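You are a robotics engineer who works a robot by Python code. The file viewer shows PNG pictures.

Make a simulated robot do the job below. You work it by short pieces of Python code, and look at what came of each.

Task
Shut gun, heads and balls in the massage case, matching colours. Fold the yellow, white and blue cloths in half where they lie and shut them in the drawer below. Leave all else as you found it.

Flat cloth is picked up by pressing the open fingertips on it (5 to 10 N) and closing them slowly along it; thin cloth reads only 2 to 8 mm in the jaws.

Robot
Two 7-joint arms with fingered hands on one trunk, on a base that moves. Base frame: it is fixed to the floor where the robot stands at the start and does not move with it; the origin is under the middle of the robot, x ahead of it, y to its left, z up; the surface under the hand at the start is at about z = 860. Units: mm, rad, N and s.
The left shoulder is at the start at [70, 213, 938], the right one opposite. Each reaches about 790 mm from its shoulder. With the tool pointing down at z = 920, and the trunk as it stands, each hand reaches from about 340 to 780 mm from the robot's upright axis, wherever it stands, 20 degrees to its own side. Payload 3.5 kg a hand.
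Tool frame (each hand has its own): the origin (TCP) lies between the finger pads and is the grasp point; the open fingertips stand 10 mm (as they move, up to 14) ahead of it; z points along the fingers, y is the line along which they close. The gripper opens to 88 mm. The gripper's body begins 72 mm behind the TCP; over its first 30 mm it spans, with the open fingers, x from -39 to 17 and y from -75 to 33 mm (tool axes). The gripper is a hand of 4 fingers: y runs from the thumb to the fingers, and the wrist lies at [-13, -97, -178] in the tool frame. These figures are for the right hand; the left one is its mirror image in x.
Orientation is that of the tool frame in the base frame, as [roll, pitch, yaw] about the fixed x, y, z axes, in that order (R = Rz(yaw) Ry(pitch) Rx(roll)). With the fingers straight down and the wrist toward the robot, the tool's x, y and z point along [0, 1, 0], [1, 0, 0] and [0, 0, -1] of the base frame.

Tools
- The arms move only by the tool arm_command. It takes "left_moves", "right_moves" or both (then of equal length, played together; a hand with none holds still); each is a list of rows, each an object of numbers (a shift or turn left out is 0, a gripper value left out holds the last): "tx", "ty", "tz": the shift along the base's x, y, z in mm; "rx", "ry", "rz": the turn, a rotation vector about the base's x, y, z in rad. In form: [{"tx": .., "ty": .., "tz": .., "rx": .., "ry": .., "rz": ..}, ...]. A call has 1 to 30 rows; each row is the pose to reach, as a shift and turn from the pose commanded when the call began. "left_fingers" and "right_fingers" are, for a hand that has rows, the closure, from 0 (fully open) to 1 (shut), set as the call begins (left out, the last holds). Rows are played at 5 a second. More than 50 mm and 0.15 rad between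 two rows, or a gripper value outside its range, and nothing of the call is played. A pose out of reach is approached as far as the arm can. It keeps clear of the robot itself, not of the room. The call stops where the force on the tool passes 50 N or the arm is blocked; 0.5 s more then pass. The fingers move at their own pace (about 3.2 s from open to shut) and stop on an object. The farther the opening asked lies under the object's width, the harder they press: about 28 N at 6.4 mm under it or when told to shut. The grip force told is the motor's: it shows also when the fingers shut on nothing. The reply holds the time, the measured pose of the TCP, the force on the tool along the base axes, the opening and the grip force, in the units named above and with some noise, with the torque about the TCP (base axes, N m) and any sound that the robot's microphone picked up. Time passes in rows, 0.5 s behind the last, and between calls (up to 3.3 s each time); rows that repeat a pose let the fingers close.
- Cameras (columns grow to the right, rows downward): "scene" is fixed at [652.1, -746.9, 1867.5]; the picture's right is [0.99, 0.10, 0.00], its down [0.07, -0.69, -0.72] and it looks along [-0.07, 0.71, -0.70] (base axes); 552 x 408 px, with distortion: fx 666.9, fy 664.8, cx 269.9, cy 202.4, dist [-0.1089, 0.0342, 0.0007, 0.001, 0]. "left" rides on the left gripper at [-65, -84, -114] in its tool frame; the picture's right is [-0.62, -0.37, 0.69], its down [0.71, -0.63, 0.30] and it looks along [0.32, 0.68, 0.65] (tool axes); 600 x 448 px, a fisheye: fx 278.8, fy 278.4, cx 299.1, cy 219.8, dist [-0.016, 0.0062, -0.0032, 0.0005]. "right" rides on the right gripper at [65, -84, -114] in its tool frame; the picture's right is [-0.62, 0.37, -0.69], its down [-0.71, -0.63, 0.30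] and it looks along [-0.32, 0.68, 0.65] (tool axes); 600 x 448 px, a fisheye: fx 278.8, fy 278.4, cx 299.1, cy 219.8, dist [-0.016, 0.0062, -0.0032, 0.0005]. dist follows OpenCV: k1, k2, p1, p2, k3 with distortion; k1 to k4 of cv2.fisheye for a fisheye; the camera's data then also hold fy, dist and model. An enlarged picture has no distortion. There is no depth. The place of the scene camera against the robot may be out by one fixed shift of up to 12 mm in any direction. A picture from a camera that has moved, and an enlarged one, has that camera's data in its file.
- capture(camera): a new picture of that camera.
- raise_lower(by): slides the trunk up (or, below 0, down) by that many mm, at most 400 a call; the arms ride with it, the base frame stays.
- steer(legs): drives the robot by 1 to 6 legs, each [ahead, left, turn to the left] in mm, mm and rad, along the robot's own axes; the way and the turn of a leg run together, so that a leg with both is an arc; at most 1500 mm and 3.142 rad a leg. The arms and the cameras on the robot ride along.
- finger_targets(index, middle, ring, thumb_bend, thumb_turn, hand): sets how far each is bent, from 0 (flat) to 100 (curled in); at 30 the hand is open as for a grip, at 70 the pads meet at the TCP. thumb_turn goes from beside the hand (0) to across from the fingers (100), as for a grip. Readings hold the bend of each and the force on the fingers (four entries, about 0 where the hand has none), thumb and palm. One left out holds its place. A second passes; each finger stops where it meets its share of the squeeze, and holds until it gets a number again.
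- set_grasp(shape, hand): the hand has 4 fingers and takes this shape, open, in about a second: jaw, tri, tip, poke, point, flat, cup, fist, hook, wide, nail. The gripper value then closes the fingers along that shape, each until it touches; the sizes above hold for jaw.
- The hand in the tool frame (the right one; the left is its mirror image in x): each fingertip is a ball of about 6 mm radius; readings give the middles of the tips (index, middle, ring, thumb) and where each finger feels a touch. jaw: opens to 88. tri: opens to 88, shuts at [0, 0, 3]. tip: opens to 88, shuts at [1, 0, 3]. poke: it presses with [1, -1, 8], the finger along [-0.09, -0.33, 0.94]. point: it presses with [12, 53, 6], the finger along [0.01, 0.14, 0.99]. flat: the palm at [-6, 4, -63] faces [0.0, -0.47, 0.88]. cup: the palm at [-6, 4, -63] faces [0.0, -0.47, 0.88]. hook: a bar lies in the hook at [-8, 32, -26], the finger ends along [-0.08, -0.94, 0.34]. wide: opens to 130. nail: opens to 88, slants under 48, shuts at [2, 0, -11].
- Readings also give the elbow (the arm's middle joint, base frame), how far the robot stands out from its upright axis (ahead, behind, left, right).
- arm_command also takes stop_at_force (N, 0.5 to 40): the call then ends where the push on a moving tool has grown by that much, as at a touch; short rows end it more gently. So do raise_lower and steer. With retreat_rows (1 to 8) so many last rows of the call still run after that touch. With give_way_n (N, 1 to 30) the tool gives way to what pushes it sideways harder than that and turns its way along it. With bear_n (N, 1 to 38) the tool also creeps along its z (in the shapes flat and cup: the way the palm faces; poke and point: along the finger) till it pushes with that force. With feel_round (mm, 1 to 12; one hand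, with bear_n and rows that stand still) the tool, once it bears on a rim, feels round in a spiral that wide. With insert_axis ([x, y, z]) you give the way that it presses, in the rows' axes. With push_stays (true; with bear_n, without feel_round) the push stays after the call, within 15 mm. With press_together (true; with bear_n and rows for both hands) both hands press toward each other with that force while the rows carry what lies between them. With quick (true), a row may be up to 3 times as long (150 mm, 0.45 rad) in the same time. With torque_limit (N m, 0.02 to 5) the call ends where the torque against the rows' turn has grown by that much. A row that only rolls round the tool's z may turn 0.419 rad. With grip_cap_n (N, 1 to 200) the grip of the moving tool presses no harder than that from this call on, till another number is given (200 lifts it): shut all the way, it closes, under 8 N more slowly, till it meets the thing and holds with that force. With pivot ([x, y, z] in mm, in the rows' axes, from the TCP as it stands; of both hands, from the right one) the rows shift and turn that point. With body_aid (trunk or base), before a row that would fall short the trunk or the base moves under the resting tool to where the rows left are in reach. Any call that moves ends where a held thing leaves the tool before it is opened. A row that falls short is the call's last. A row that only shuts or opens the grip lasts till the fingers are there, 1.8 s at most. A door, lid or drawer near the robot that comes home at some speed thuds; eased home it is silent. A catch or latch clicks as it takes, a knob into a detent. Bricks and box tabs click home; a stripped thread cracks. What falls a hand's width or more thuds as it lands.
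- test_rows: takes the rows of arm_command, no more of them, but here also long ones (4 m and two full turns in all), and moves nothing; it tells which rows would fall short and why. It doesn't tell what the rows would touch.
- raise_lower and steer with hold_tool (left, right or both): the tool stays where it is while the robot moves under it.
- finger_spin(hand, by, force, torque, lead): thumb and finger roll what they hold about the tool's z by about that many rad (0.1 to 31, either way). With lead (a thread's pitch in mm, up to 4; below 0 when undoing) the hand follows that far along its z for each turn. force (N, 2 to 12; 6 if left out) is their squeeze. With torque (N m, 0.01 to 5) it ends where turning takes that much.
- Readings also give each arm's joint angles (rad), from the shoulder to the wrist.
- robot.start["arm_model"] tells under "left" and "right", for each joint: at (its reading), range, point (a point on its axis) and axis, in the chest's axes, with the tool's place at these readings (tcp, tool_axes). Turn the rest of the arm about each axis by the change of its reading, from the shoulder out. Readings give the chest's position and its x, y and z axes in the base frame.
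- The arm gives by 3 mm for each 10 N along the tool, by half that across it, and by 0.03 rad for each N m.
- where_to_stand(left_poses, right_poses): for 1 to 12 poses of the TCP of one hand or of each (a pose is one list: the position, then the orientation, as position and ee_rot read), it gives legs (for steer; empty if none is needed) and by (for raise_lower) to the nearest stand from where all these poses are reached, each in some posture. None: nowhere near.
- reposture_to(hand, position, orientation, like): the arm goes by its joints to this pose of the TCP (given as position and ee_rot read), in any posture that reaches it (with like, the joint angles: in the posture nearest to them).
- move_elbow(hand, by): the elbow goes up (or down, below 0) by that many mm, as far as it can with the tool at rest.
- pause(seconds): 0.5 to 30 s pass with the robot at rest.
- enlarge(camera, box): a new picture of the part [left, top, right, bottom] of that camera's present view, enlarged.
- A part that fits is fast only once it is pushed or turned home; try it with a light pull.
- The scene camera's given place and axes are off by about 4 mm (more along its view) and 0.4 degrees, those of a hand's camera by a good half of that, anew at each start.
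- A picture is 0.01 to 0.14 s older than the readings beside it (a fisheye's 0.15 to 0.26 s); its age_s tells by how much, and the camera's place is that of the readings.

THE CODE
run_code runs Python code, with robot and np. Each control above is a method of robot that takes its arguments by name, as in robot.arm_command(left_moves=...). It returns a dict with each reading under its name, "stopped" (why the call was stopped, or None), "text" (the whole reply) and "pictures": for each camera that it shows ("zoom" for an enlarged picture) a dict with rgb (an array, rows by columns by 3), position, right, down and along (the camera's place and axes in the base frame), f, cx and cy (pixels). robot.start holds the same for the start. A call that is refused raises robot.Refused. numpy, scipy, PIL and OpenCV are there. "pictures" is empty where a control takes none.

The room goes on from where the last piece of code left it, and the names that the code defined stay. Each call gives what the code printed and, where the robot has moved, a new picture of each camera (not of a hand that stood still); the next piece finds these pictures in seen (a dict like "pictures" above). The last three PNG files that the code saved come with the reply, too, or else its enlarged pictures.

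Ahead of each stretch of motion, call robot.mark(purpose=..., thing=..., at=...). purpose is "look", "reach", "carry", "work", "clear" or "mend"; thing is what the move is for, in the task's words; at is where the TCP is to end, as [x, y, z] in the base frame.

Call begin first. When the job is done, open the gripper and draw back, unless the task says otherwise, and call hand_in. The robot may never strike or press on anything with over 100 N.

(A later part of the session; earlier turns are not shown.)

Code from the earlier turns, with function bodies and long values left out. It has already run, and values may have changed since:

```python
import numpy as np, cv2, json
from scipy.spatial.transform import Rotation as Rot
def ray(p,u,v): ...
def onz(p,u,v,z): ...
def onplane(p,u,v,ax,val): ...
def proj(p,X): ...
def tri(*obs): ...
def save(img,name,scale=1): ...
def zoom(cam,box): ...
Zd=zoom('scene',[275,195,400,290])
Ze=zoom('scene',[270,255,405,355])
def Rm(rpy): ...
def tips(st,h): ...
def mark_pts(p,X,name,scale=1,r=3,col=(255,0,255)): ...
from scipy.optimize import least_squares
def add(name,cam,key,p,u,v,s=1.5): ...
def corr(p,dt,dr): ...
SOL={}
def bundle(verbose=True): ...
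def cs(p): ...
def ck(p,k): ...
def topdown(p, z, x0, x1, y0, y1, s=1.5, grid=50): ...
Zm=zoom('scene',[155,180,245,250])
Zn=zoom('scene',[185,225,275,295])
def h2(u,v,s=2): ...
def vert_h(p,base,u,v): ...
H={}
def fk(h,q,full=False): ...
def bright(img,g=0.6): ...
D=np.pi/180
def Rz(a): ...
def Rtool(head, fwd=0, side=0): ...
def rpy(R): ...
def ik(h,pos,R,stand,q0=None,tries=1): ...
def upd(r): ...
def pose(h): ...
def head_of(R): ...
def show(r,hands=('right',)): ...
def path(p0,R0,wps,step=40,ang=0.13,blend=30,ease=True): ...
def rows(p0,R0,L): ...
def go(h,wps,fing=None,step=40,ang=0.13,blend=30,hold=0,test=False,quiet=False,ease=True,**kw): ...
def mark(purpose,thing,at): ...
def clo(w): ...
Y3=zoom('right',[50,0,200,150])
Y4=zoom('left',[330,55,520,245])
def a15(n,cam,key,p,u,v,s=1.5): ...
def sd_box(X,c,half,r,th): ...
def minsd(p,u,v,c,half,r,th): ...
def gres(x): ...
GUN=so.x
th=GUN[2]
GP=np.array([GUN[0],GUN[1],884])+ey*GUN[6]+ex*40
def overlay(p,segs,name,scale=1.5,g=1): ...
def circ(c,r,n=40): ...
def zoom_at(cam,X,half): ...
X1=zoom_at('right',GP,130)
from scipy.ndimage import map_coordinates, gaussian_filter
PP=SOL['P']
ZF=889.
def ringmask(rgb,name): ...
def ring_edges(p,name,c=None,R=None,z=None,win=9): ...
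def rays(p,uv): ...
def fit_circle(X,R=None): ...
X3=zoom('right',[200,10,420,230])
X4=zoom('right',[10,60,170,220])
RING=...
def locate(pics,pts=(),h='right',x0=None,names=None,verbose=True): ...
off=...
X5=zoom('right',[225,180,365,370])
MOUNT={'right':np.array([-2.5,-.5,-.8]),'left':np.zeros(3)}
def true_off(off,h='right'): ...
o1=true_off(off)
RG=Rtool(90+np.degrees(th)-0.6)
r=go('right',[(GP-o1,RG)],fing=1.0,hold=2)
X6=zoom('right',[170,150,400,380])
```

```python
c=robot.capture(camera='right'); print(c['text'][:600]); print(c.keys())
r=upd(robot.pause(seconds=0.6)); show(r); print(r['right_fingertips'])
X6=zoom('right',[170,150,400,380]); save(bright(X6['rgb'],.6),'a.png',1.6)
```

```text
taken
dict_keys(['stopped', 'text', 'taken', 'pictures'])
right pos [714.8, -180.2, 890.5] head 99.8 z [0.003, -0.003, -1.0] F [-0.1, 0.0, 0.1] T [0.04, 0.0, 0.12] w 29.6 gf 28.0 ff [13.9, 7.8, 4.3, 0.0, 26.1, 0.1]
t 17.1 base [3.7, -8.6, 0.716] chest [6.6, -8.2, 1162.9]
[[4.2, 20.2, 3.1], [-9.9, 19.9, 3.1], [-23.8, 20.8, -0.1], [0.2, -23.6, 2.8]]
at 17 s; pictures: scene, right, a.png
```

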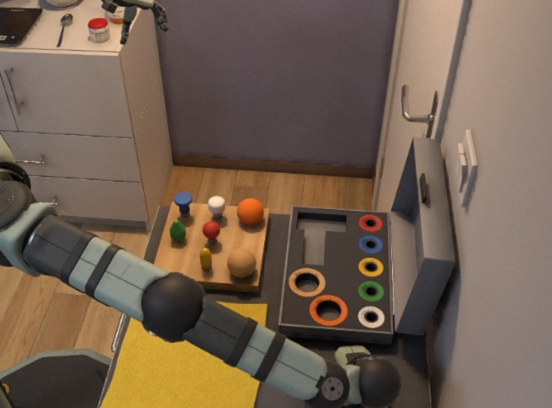

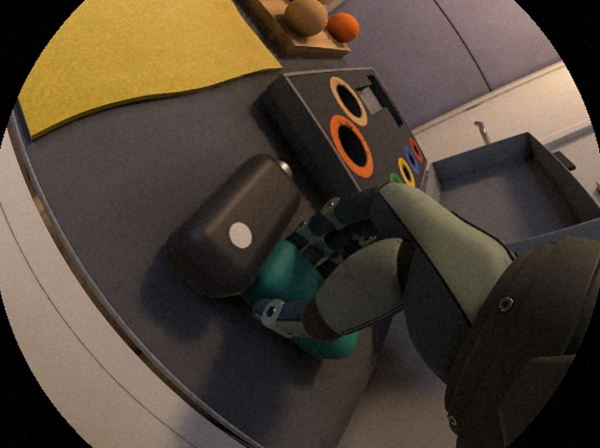

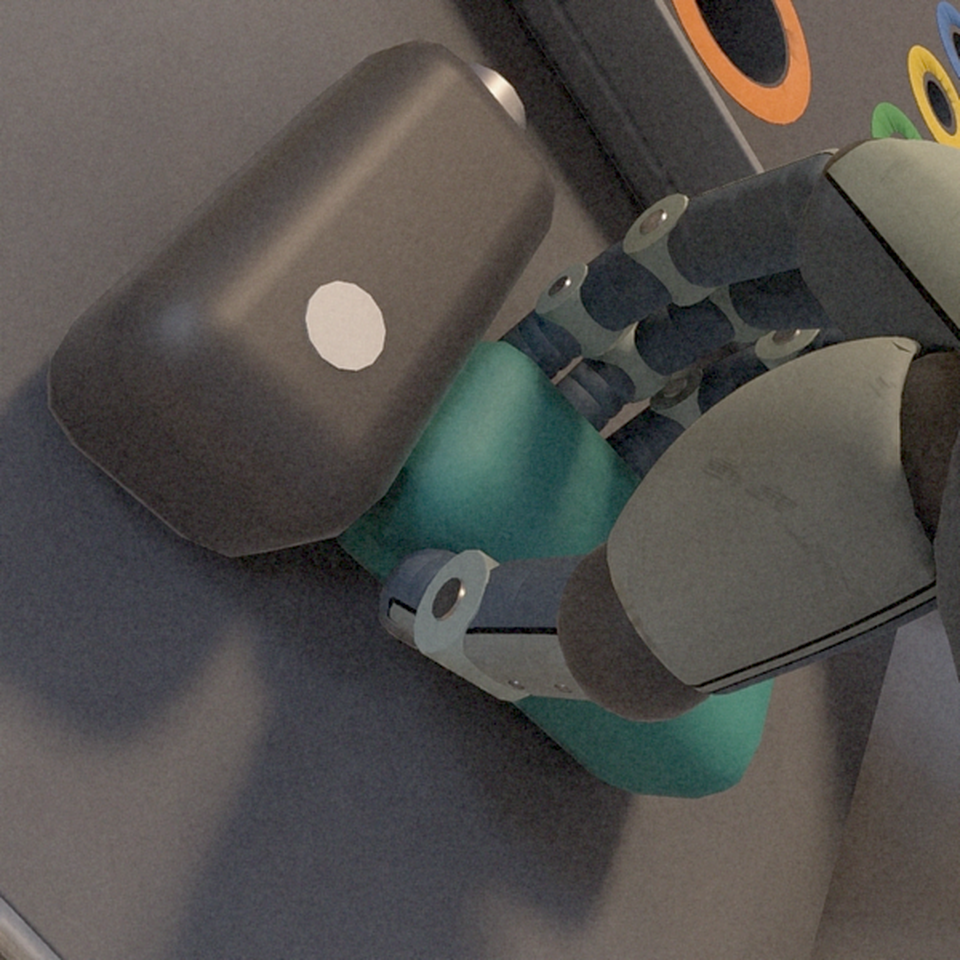

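```python
p0,R0=pose('right')
GT=np.array([649.5,148,889.])
mark('carry','gun',GT)
wp=[(p0+[0,0,55],R0),([690,-100,965],Rtool(70)),([655,120,965],Rtool(5)),(GT+[0,0,46],Rtool(-0.5))]
go('right',wp,test=True)
r=go('right',wp,step=35,ang=.12)
print(r['right_joint angles'],r['right_fingertips'])
X7=zoom('right',[130,110,400,380]); save(bright(X7['rgb'],.6),'a.png',1.6)
X8=zoom('scene',[270,165,400,275]); save(bright(X8['rgb'],.7),'b.png',2)
```

```text
17 rows: every row is in reach
right fingertips at the last pose, as now bent (base frame): [[670.0, 151.0, 932.0], [670.0, 137.0, 932.0], [670.0, 124.0, 935.0], [626.0, 148.0, 932.0]]
right pos [650.2, 147.0, 935.5] head -0.6 z [0.008, -0.005, -1.0] F [0.2, -0.1, -4.1] T [-0.02, 0.03, 0.01] w 23.2 gf 27.9 ff [14.7, 8.6, 5.1, 0.0, 28.4, 0.0]
t 21.8 base [3.7, -8.6, 0.716] chest [6.5, -6.1, 1162.7]
  >> right joints allow a turn about the tool's z of: [1.571, -2.269]
[2.262, -0.115, -0.178, 1.66, 0.225, -0.117, 0.67] [[2.2, 18.8, 2.5], [-9.1, 20.9, 3.5], [-23.4, 19.6, -0.2], [-1.5, -25.1, 2.4]]
at 22 s; pictures: scene, right, a.png, b.png
```

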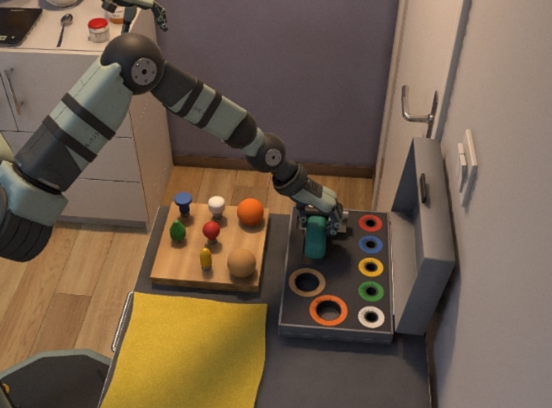

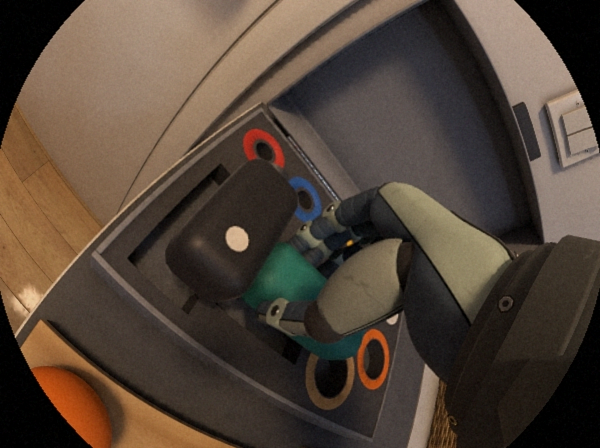

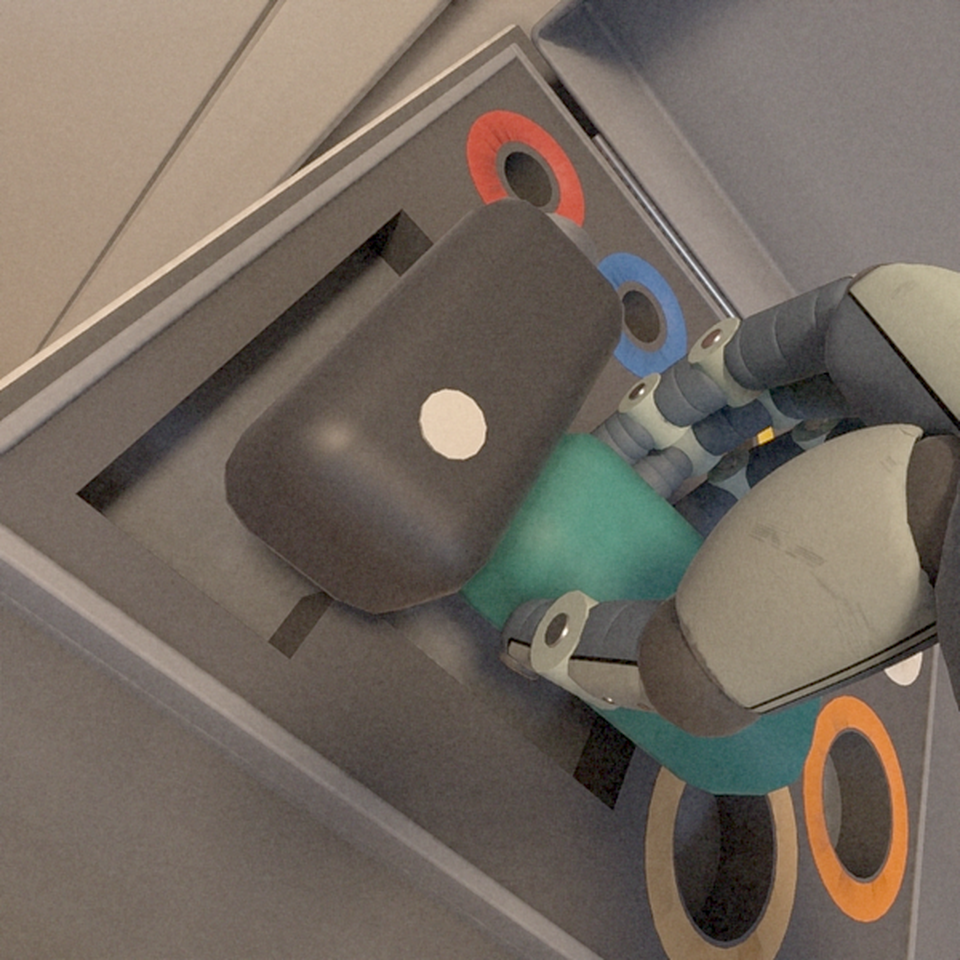

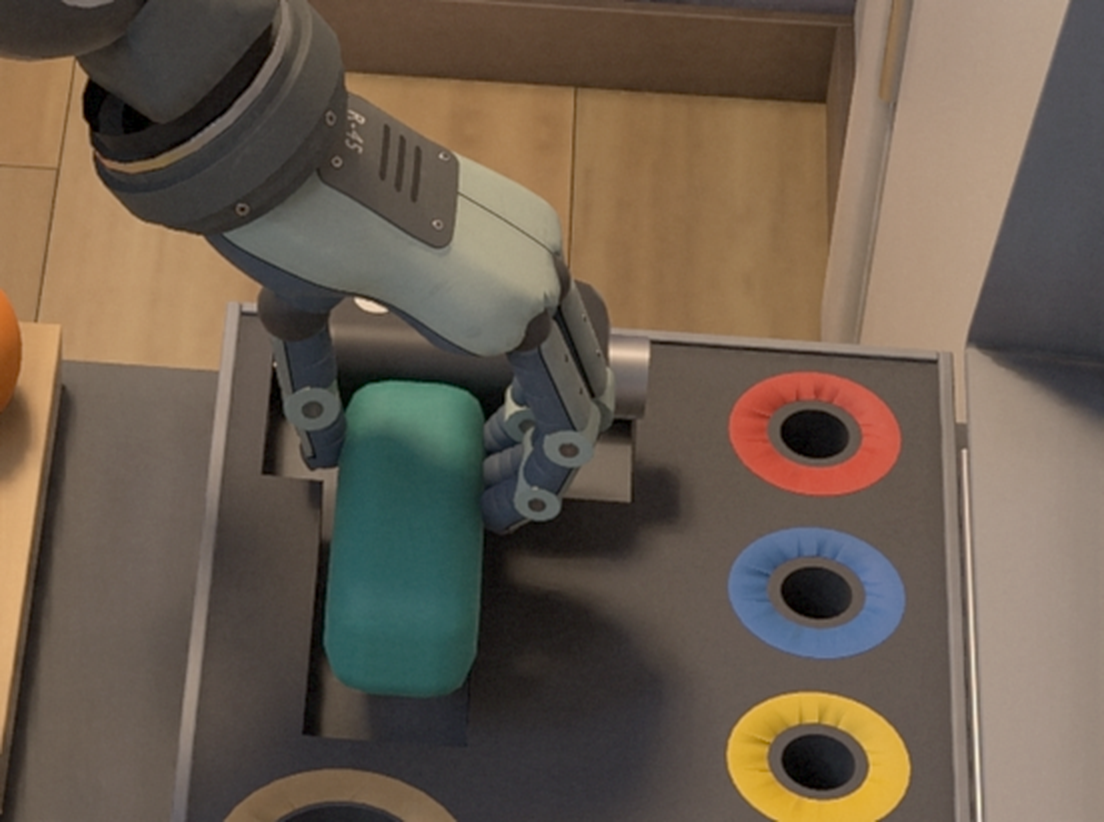

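```python
x,off=locate([X7],pts=[(X7,*h2(76,494,1.6),PP['T5'],2),(X7,*h2(401,209,1.6),PP['T1'],2),(X7,*h2(613,810,1.6),PP['T4'],2),(X7,*h2(291,659,1.6),[610.6,164,889],2)])
x7=corr(X7,x[:3],x[3:]/1000); x8=cs(X8)
HS2=[(x8,)+h2(u,v) for u,v in [(337,480),(326,620),(484,430),(478,630),(370,693),(435,696),(385,381),(435,384)]]+[(x7,)+h2(u,v,1.6) for u,v in [(620,462),(690,527),(480,612),(610,726),(665,771),(750,795),(812,752)]]
BS2=[(x7,)+h2(u,v,1.6) for u,v in [(270,422),(460,230),(600,376),(510,520),(260,545),(340,604),(420,604),(570,236),(226,480),(515,199)]]+[(x8,)+h2(u,v) for u,v in [(610,330),(595,290)]]
def gun_sil(x,full=False):
    _,_,_,bw,bl,bh,off,hl,hw,hh,hz,rr=GUN
    c=x[:3]; R=Rot.from_rotvec(x[3:6]).as_matrix()@Rz(-np.pi/2)
    def msd(p,u,v,cl,half):
        o,d=ray(p,u,v); t=(c-o)@d+np.linspace(-130,130,1041); Xl=(o+t[:,None]*d-c)@R
        return sd_box(Xl,np.array(cl),half,rr,0).min()
    return [msd(p,u,v,[0,0,0],[bw,bl,bh]) for p,u,v in BS2]+[msd(p,u,v,[bw+hl-5,off,hz-bh],[hl,hw,hh]) for p,u,v in HS2]
so=least_squares(gun_sil,[655,188,928,0.001,0.001,0.001],x_scale=[1,1,1,.02,.02,.02],diff_step=None,loss='soft_l1')
print(so.x[:3],np.degrees(so.x[3:]),so.fun)
print('nose',onz(x8,*h2(648,375),so.x[2]),'TCP',pose('right')[0])
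```

```text
rings [('red', 34), ('blue', 34), ('white', 13), ('orange', 38), ('wood', 10)] dt,dr [ 0.7 -1.3 -5.4 -8.6 -8.9  5.7] rms 1.02 TCP seen-told [ 2.1 -1.8 -4.1]
[659.  179.6 917.2] [-7.1 -5.1 -0.5] [-1.   0.1 -0.3  0.7  0.7  0.3 -0.7  1.1 -0.9 -0.   0.7  0.   0.3 -0.4 -0.4  0.8 -1.3 -0.8 -0.1 -0.8 -0.3 -0.1  0.   1.2  1.2 -0.6 -0.4]
nose [711.4 184.3 917.2] TCP [650.2 147.  935.5]
at 22 s; pictures: none, as the robot has not moved
```

```python
p0,R0=pose('right'); o2=true_off(off); print(o2)
C=Rot.from_rotvec(-so.x[3:6]*0.9).as_matrix()
cg=so.x[:3]; rel=C@(p0+o2-cg)
def tcp_for(c): return np.array(c)+rel-o2
A=tcp_for([655.4,188,915]); B=tcp_for([655.4,188,882]); print(A,B)
mark('carry','gun',B+[0,0,6])
r=go('right',[(A,C@R0)],step=15,ang=.08)
r=go('right',[(B,C@R0)],step=5,stop_at_force=5,ease=False)
print(r['right_fingertips'])
X7=zoom('right',[130,110,400,380]); save(bright(X7['rgb'],.6),'a.png',1.6)
X8=zoom('scene',[270,165,400,275]); save(bright(X8['rgb'],.7),'b.png',2)
```

```text
[ 1.6 -4.2 -3.2]
[648.  153.9 929.6] [648.  153.9 896.6]
right pos [647.6, 154.0, 929.3] head 0.1 z [-0.08, 0.11, -0.991] F [0.3, 0.1, -4.2] T [-0.06, 0.04, 0.0] w 23.2 gf 28.0 ff [15.3, 8.8, 4.2, 0.1, 27.9, 0.0]
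t 22.8 base [3.7, -8.6, 0.716] chest [6.7, -6.2, 1162.7]
  >> right joints allow a turn about the tool's z of: [1.571, -1.92]
STOPPED: stopped in row 4 (right hand): the force on the tool changed by as much as was asked; the commanded pose now lies on the row's line, as far along as the tool got
right pos [649.3, 154.2, 919.1] head 0.2 z [-0.077, 0.104, -0.992] F [1.8, 0.3, -4.0] T [-0.04, 0.03, 0.09] w 23.2 gf 28.1 ff [15.4, 9.2, 4.4, 0.0, 27.3, 0.0]
t 24.1 base [3.7, -8.6, 0.716] chest [7.3, -5.7, 1162.7]
  >> right joints allow a turn about the tool's z of: [1.571, -1.92] | stopped in row 4 (right hand): the force on the tool changed by as much as was asked; the commanded pose now lies on the row's line, as far along as the tool got
[[4.9, 19.6, 4.1], [-8.9, 19.9, 2.8], [-24.3, 20.1, 0.3], [0.3, -24.6, 2.9]]
at 24 s; pictures: scene, right, a.png, b.png
```

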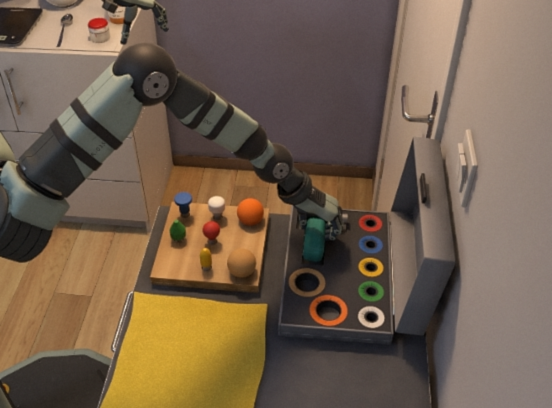

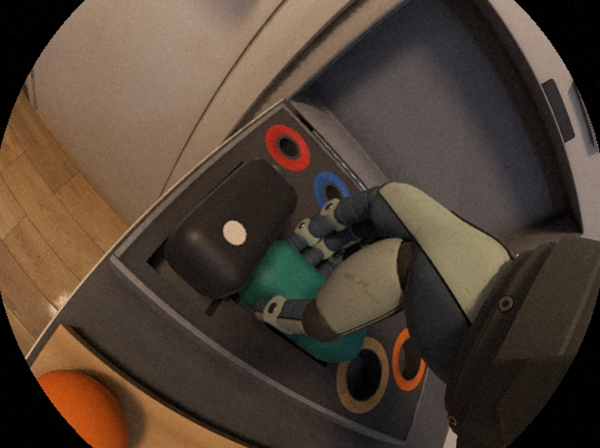

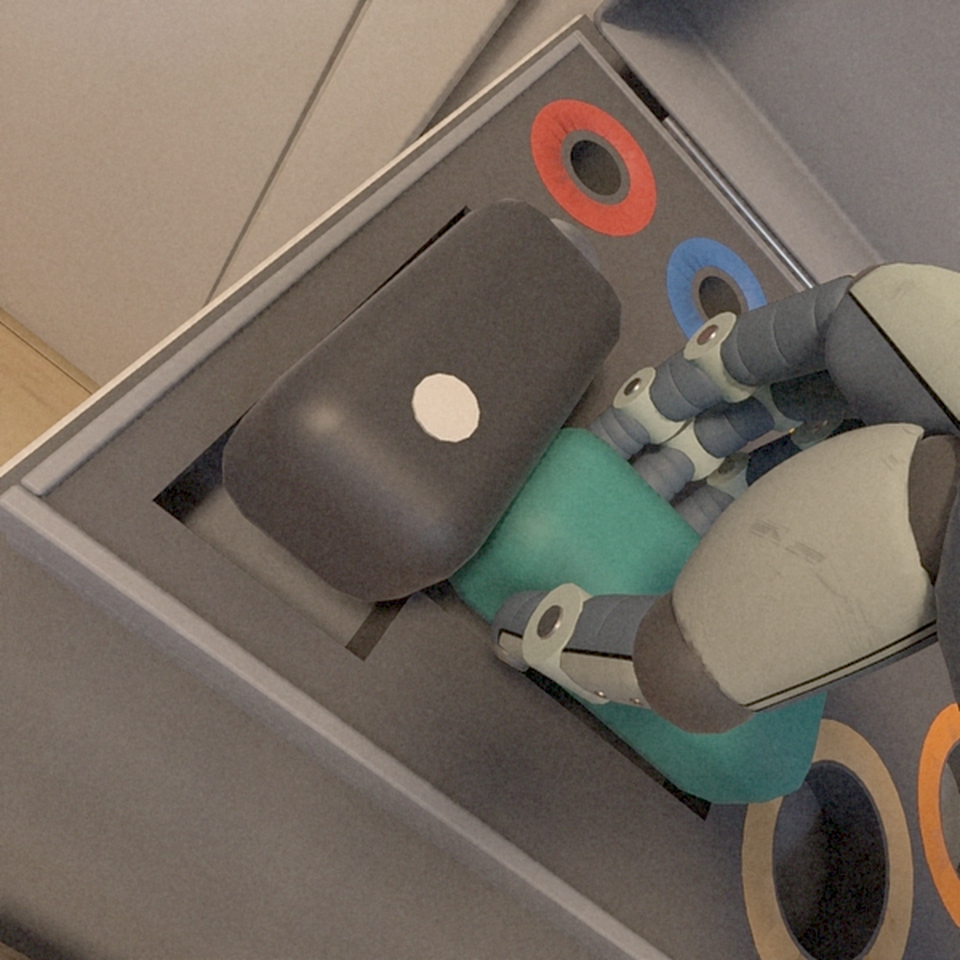

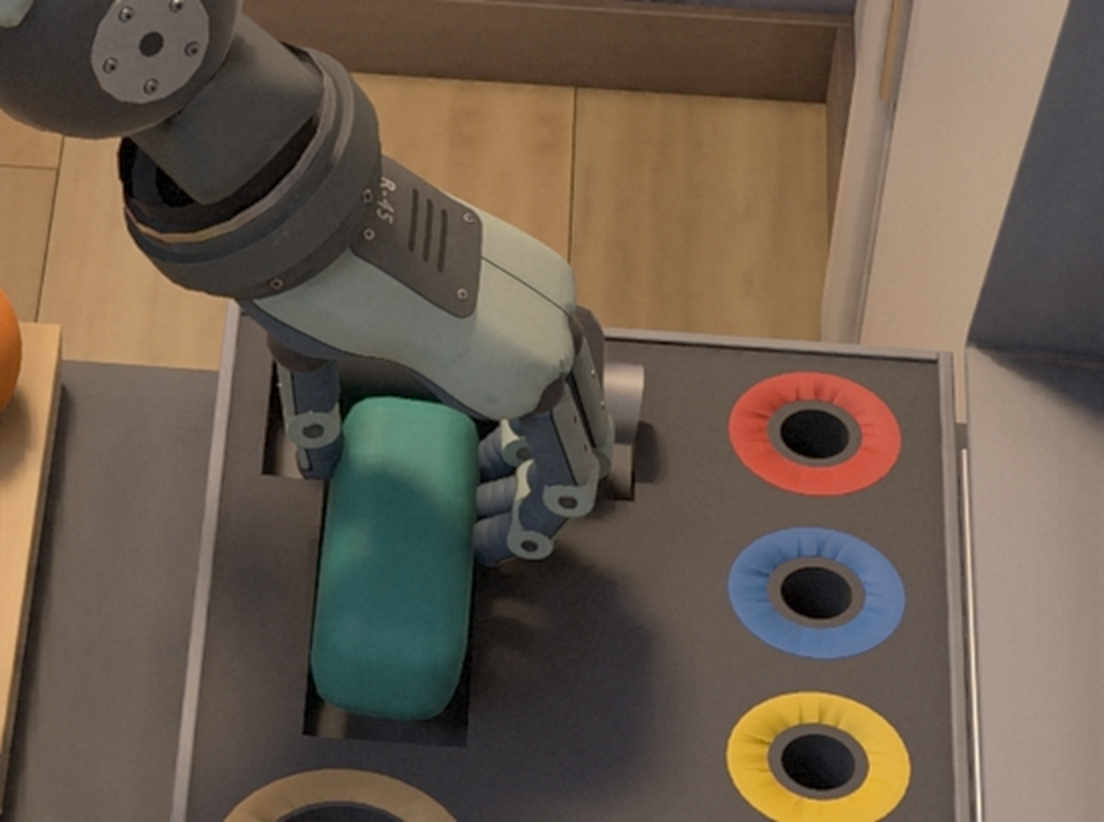

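```python
x,off=locate([X7],pts=[(X7,*h2(152,500,1.6),PP['T5'],2),(X7,*h2(467,207,1.6),PP['T1'],2),(X7,*h2(706,820,1.6),PP['T4'],2),(X7,*h2(364,659,1.6),[610.6,164,889],2)])
x7=corr(X7,x[:3],x[3:]/1000); x8=cs(X8)
HS2=[(x8,)+h2(u,v) for u,v in [(327,505),(313,640),(478,440),(466,640),(355,714),(415,719),(380,398),(430,401)]]+[(x7,)+h2(u,v,1.6) for u,v in [(620,452),(690,522),(470,603),(610,727),(680,782),(760,803),(816,745)]]
BS2=[(x7,)+h2(u,v,1.6) for u,v in [(270,398),(460,215),(595,370),(510,505),(260,535),(335,590),(420,592),(575,245),(223,470),(505,199)]]+[(x8,)+h2(u,v) for u,v in [(605,350),(592,315)]]
so=least_squares(gun_sil,[655,188,905,0.001,0.001,0.001],x_scale=[1,1,1,.02,.02,.02],loss='soft_l1')
print(so.x[:3],np.degrees(so.x[3:]),so.fun)
print('nose',onz(x8,*h2(643,400),so.x[2]),'TCP',pose('right')[0])
for zz in (900,905): print([onz(x8,*h2(u,v),zz) for u,v in [(327,505),(313,640),(478,440),(466,640)]])
print([onz(x8,*h2(u,v),889) for u,v in [(303,735),(466,746),(634,501),(262,474)]])
X9=zoom('scene',[290,200,365,268]); save(bright(X9['rgb'],.55),'b.png',2)
```

```text
rings [('red', 48), ('blue', 28), ('orange', 16), ('wood', 12)] dt,dr [ 0.5 -2.6 -3.4 -6.5 -6.1  4.2] rms 0.33 TCP seen-told [ 1.5 -3.1 -2.6]
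[657.7 187.9 903. ] [-4.3 -1.8 -1.8] [-0.7  1.5 -0.6  1.9  0.6 -0.1  0.2  0.7 -0.6 -0.4  0.9 -0.1  0.7 -0.2  0.1  1.7 -1.  -0.9 -0.5 -0.4  1.   0.3  0.6  1.6  1.1  0.1 -1.1]
nose [711.1 188.9 903. ] TCP [649.3 154.2 919.1]
[array([629.2, 145. , 900. ]), array([628.6,  97.4, 900. ]), array([667.7, 172.6, 900. ]), array([667.7, 101.2, 900. ])]
[array([629.3, 140.3, 905. ]), array([628.8,  92.9, 905. ]), array([667.7, 167.8, 905. ]), array([667.6,  96.8, 905. ])]
[array([627.9,  74.7, 889. ]), array([669.4,  75.1, 889. ]), array([710.2, 164.8, 889. ]), array([610.8, 165. , 889. ])]
at 24 s; pictures: b.png
```

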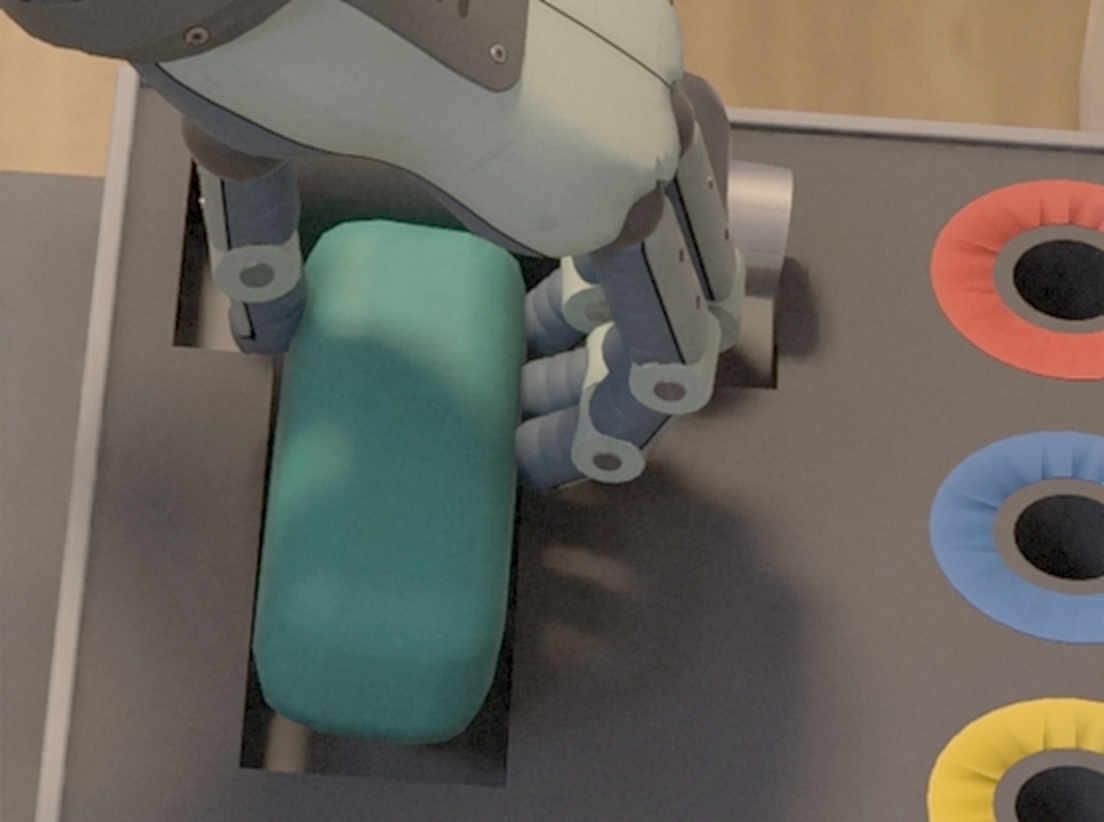

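```python
p0,R0=pose('right'); o2=true_off(off)
C=Rot.from_rotvec(np.radians([3.5,0.5,1.3])).as_matrix()
cg=so.x[:3].copy(); rel=C@(p0+o2-cg)
A=tcp_for([655.9,188.2,902]); B=tcp_for([655.9,188.2,883]); print(p0,A,B)
mark('carry','gun',B+[0,0,6])
r=go('right',[(A,C@R0),(B,C@R0)],step=4,ang=.035,blend=1,stop_at_force=6,ease=False)
print(r['right_fingertips'])
X7=zoom('right',[130,110,400,380]); save(bright(X7['rgb'],.6),'a.png',1.6)
X9=zoom('scene',[290,200,365,268]); save(bright(X9['rgb'],.55),'b.png',2)
```

```text
[649.3 154.2 919.1] [648.5 153.5 915.7] [648.5 153.5 896.7]
STOPPED: stopped in row 7 (right hand): the force on the tool changed by as much as was asked; the commanded pose now lies on the row's line, as far along as the tool got
right pos [648.5, 153.8, 906.7] head 1.8 z [-0.076, 0.164, -0.983] F [1.7, 1.0, -2.9] T [-0.16, -0.01, 0.01] w 23.6 gf 28.1 ff [15.6, 9.6, 4.4, 0.1, 27.7, 0.0]
t 26.0 base [3.7, -8.6, 0.716] chest [6.6, -6.0, 1162.8]
  >> right joints allow a turn about the tool's z of: [1.745, -1.745] | stopped in row 7 (right hand): the force on the tool changed by as much as was asked; the commanded pose now lies on the row's line, as far along as the tool got
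[[4.9, 19.6, 4.1], [-8.9, 19.9, 2.8], [-24.3, 20.1, 0.3], [1.2, -25.1, 3.7]]
at 26 s; pictures: scene, right, a.png, b.png
```

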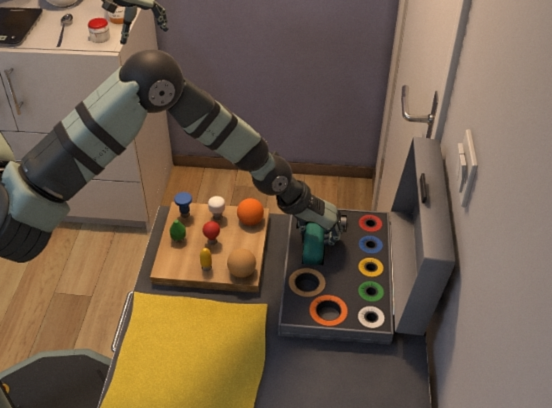

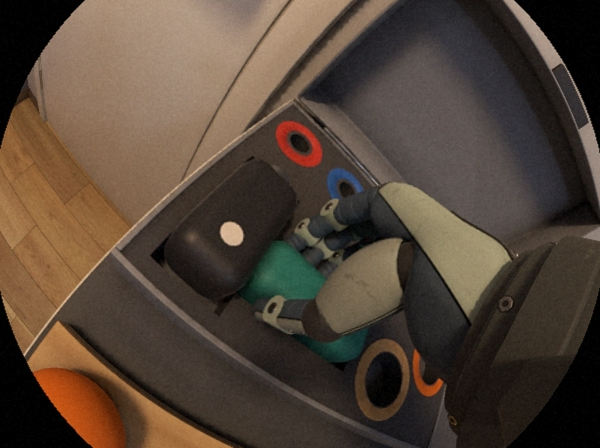

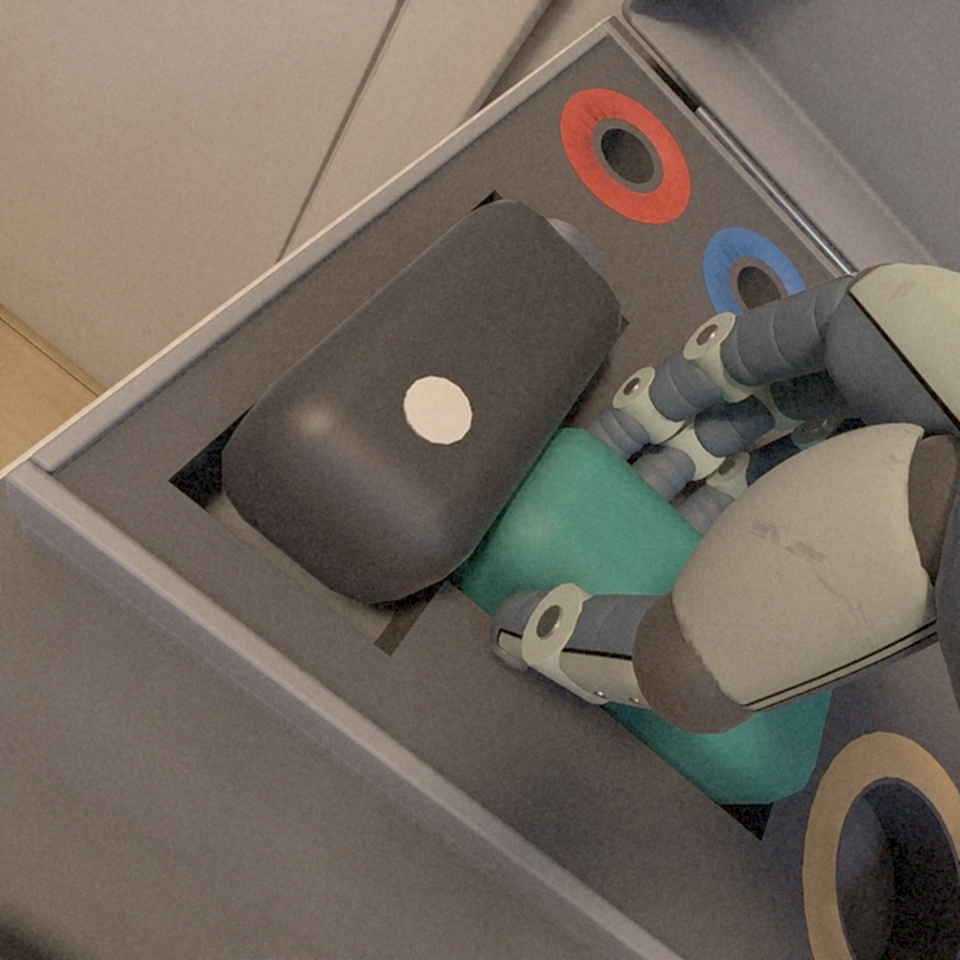

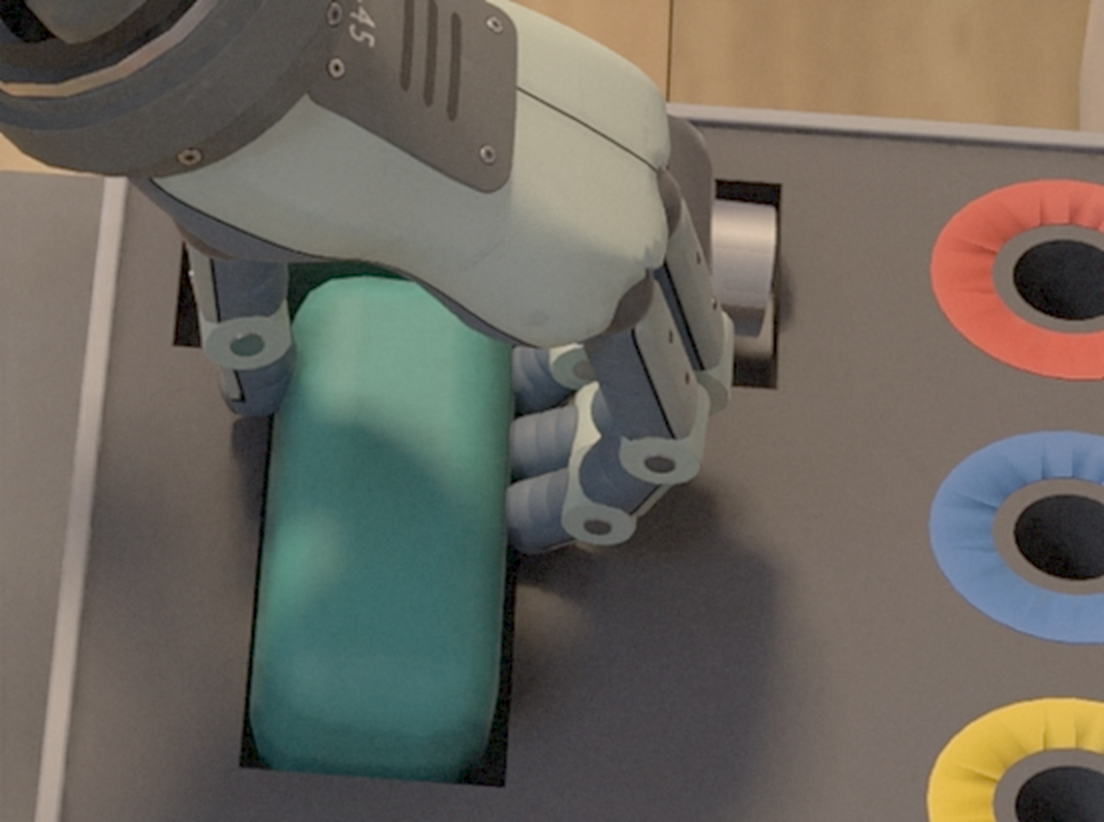

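```python
p0,R0=pose('right')
mark('clear','gun',p0)
r=upd(robot.set_grasp(shape='tri',hand='right')); show(r); print(r['right_fingertips'],r['right_bend'])
X9=zoom('scene',[290,200,365,268]); save(bright(X9['rgb'],.55),'b.png',2)
m=cs(Zm); n_=cs(Zn)
b=onz(n_,*h2(881,710),878); print(b,vert_h(n_,b,*h2(884,792)),vert_h(n_,b,*h2(883,762)))
zb=878
for nm,p,hole,top in [('blue',m,(378,404),(356,200)),('white',m,(760,429),(748,250)),('green',m,(303,688),(274,482)),('red',m,(698,717),(686,588)),('yellow',n_,(280,497),(258,287))]:
    c=onz(p,*h2(*hole),zb); t=vert_h(p,c,*h2(*top)); print(nm,c,t); H[nm]=c
```

```text
right pos [648.0, 152.6, 909.4] head 2.0 z [-0.079, 0.162, -0.984] F [0.0, 0.1, 2.6] T [-0.08, 0.01, -0.02] w 78.4 gf 0.0 ff [0.1, 2.5, 0.0, 0.1, 0.0, 0.0]
t 26.9 base [3.8, -8.6, 0.716] chest [5.5, -6.9, 1162.9]
[[7.0, 47.1, 3.0], [-7.8, 41.7, 3.8], [-21.4, -5.6, -42.8], [-0.1, -49.5, 1.3]] [33.0, 37.0, 92.0, 31.0, 98.0]
[550.9  22.4 878. ] [551.   22.4 856.9] [551.   22.4 864.7]
blue [379.7 193.  878. ] [380.5 193.2 927.7]
white [447.7 193.4 878. ] [448.2 193.6 921.8]
green [380.  124.8 878. ] [380.2 124.9 928.3]
red [448.  124.8 878. ] [448.  124.8 909.8]
yellow [448.   56.6 878. ] [448.2  56.7 929.5]
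at 28 s; pictures: scene, right, b.png
```

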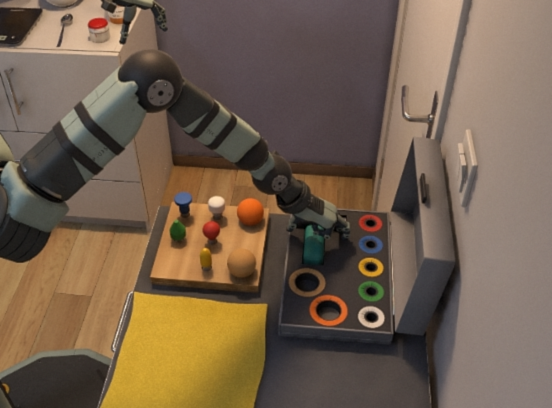

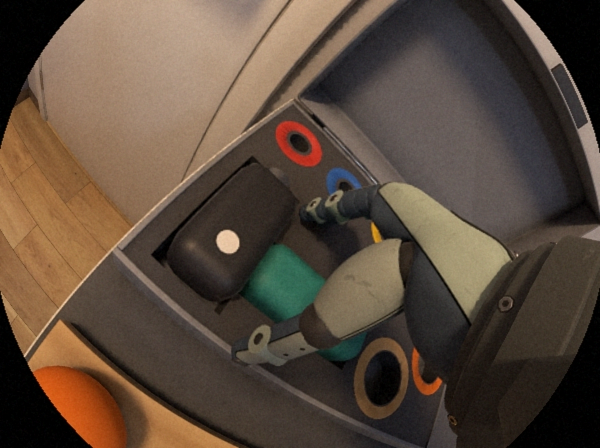

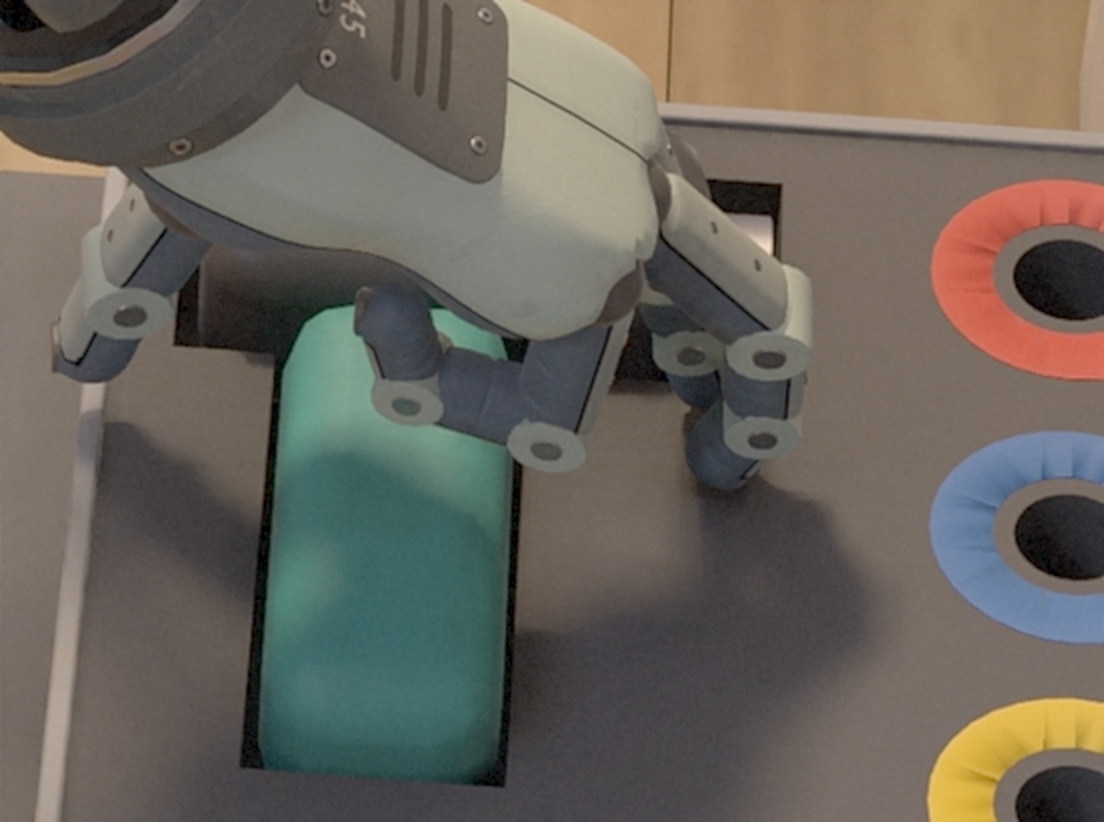

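```python
def arc_prof(rc,zc,rad,a0,a1,n=6): return [(rc+rad*np.cos(a),zc+rad*np.sin(a)) for a in np.linspace(a0*D,a1*D,n)]
PROF={'red':arc_prof(0,909.8,17.2,-50,90,12),'blue':[(18,918.6),(18,925),(17,926.8),(15,927.5)],
 'white':[(16.9,902),(16.9,918)]+arc_prof(10.9,918,6,15,90,5),'green':[(16,890),(16,903),(3.2,928)],'yellow':[(11.3,890),(11.3,915),(8.5,923),(3,929.5)],
 'orange':arc_prof(0,899.8,27.3,-60,90,16),'wood':arc_prof(0,899.5,27.3,-60,90,16)}
POS={k:H[k][:2].copy() for k in H}; POS['orange']=np.array([516.,193.]); POS['wood']=np.array([516.,57.])
def hull3d(p,n,c=None,dz=0):
    c=POS[n] if c is None else c
    X=np.vstack([circ([c[0],c[1],z_+dz],max(r_,.01),60) for r_,z_ in PROF[n]])
    uv=proj(p,X); k=cv2.convexHull(uv.astype(np.float32),returnPoints=False).ravel()
    return X[np.r_[k,k[0]]]
overlay(cs(Zm),[hull3d(cs(Zm),n) for n in POS],'c.png',2)
p0,R0=pose('right')
W=np.r_[POS['white'],913]
mark('reach','white head',W)
wp=[(p0+[0,0,45],R0),([560,170,975],Rtool(35)),(W+[0,0,62],Rtool(72)),(W+[0,0,36],Rtool(75))]
go('right',wp,test=True)
```

```text
13 rows: every row is in reach
right fingertips at the last pose, as now bent (base frame): [[452.0, 244.0, 944.0], [467.0, 242.0, 943.0], [465.0, 183.0, 993.0], [433.0, 145.0, 945.0]]
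at 29 s; pictures: scene, c.png
```

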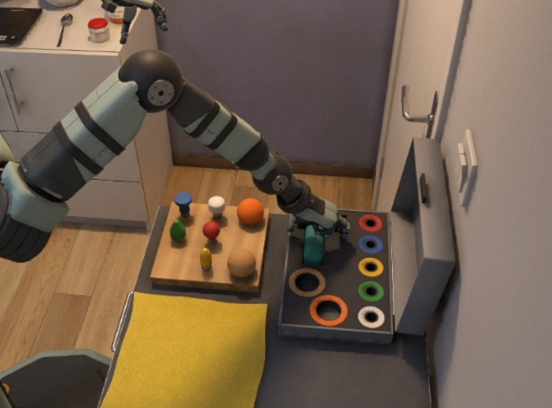

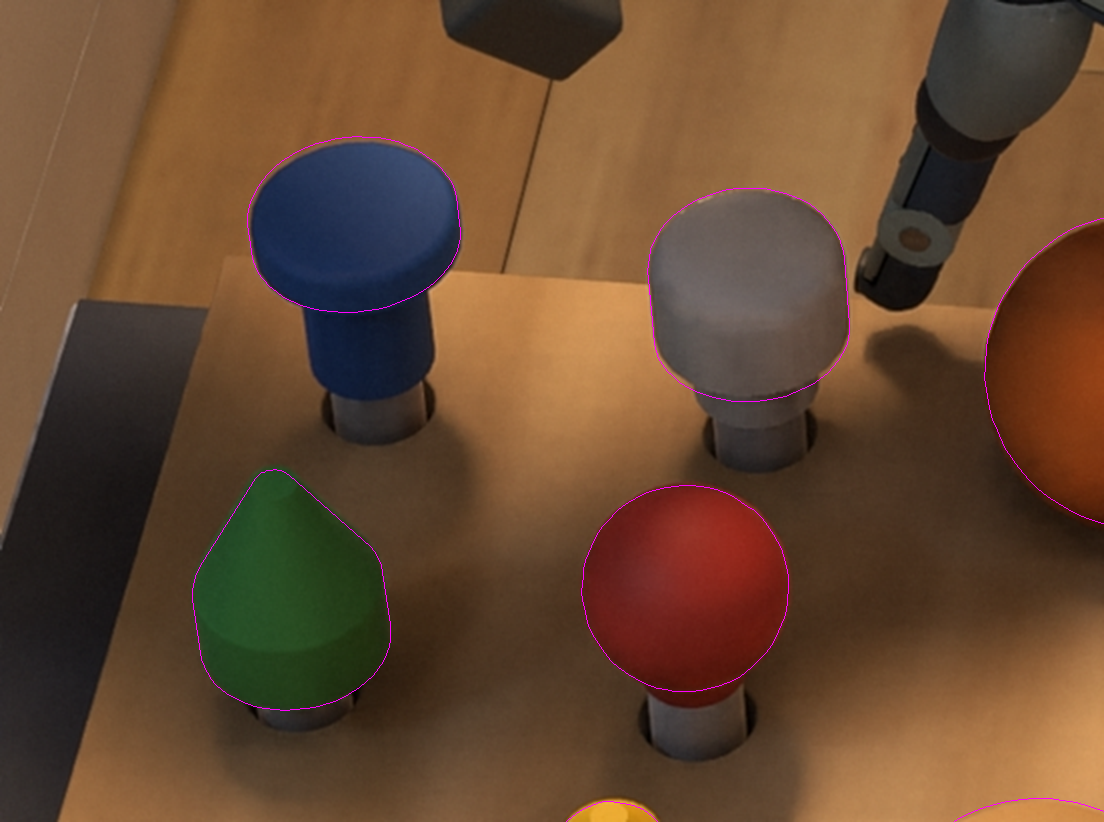

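```python
PROF['white'][0]=(16.9,903.5); PROF['blue']=[(17.9,918.8),(17.9,924),(17,925.8),(15,926.7)]
r=go('right',wp,fing=clo(56))
print(r['right_fingertips'],r['right_joint angles'])
def objmask(rgb,name):
    hsv=cv2.cvtColor(cv2.GaussianBlur(rgb.astype(np.uint8),(0,0),1.0),cv2.COLOR_RGB2HSV).astype(float)
    h,s,v=hsv[...,0]*2,hsv[...,1]/255,hsv[...,2]/255
    if name=='red': return ((h<11)|(h>335))&(s>.5)&(v>.12)
    if name=='blue': return (h>200)&(h<245)&(s>.42)&(v>.12)
    if name=='yellow': return (h>36)&(h<58)&(s>.7)&(v>.2)
    if name=='green': return (h>80)&(h<160)&(s>.35)&(v>.08)
    if name=='white': return (s<.27)&(v>.27)
    if name=='orange': return (h>10)&(h<26)&(s>.75)&(v>.2)
def sil_edges(p,n,c=None,dz=0,win=7.):
    X=hull3d(p,n,c,dz); uv=proj(p,X); M=objmask(p['rgb'],n).astype(float); Hh,Wd=M.shape
    s=np.r_[0,np.cumsum(np.linalg.norm(np.diff(uv,axis=0),axis=1))]; out=[]; cen=uv.mean(0)
    for t in np.linspace(0,s[-1],50,endpoint=False):
        i=np.searchsorted(s,t,side='right')-1; f=(t-s[i])/(s[i+1]-s[i]); Xp=X[i]*(1-f)+X[i+1]*f; q=proj(p,Xp)[0]
        tg=uv[i+1]-uv[i]; nn=np.array([tg[1],-tg[0]])/np.linalg.norm(tg)
        if nn@(q-cen)<0: nn=-nn
        ppm=p['f']/abs((Xp-p['position'])@p['along']); L=np.arange(-win*ppm,win*ppm,.5); Q=q+L[:,None]*nn
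        if Q.min()<1 or Q[:,0].max()>Wd-2 or Q[:,1].max()>Hh-2: continue
        m=map_coordinates(M,[Q[:,1],Q[:,0]],order=1)>.5; k=np.where(m[:-1]&~m[1:])[0]
        k=[a for a in k if m[max(0,a-8):a].all() and not m[a+1:a+8].any()]
        if not k: continue
        k=min(k,key=lambda a:abs(L[a])); out.append((Xp,nn,Q[k],ppm))
    return out
def locate2(pics,names,h='right',verbose=True,x0=None):
    x=np.zeros(6) if x0 is None else np.array(x0,float)
    for it,win in enumerate((9,5,3)):
        E=[(p,n,sil_edges(corr(p,x[:3],x[3:]/1000),n,win=win)) for p in pics for n in names]
        E=[(p,n,[np.array(a) for a in zip(*e)]) for p,n,e in E if len(e)>=6]
        def res(x):
            r=[]
            for p,n,(X,N,Q,ppm) in E: r+=list(((proj(corr(p,x[:3],x[3:]/1000),X)-Q)*N).sum(1)/ppm/0.8)
            return np.array(r+list(x[:3]/4)+list(x[3:]/6))
        so=least_squares(res,x,loss='cauchy'); x=so.x
    P,R=pose(h); off=x[:3]+np.cross(x[3:]/1000,P-np.array(pics[0]['position']))
    if verbose: print([(n,len(e[0])) for p,n,e in E],'dt,dr',x,'med',round(np.median(np.abs(so.fun)),2),'true-told',true_off(off,h))
    return x,true_off(off,h)
def look_board(names):
    Xa=zoom('right',[110,110,400,400])
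    x,o=locate2([Xa],[n for n in names if n!='wood']); q=corr(Xa,x[:3],x[3:]/1000)
    overlay(q,[hull3d(q,n) for n in names],'a.png',1.5,.7); return o
LEFTON=['white','red','yellow','blue','green','orange','wood']
o=look_board(LEFTON)
```

```text
right pos [446.9, 195.1, 946.4] head 74.7 z [-0.005, -0.007, -1.0] F [-0.1, -0.2, 0.0] T [0.03, -0.01, -0.01] w 57.6 gf 0.0 ff [0.0, 0.0, 0.1, 0.1, 0.0, 0.0]
t 33.6 base [3.7, -8.6, 0.716] chest [6.4, -6.2, 1163.0]
  >> right joints allow a turn about the tool's z of: [0.524, -3.142]
[[7.4, 34.1, 4.2], [-7.2, 32.5, 3.2], [-21.3, -6.2, -47.6], [0.1, -34.9, 2.6]] [2.524, -0.031, -0.087, 2.169, -0.438, 0.18, -0.578]
[('white', 18), ('red', 50), ('blue', 30), ('green', 37), ('orange', 15)] dt,dr [ -2.7  -7.7   2.7  21.3   1.5 -13.9] med 0.47 true-told [ 0.3 -7.5  4.7]
at 34 s; pictures: scene, right, a.png
```

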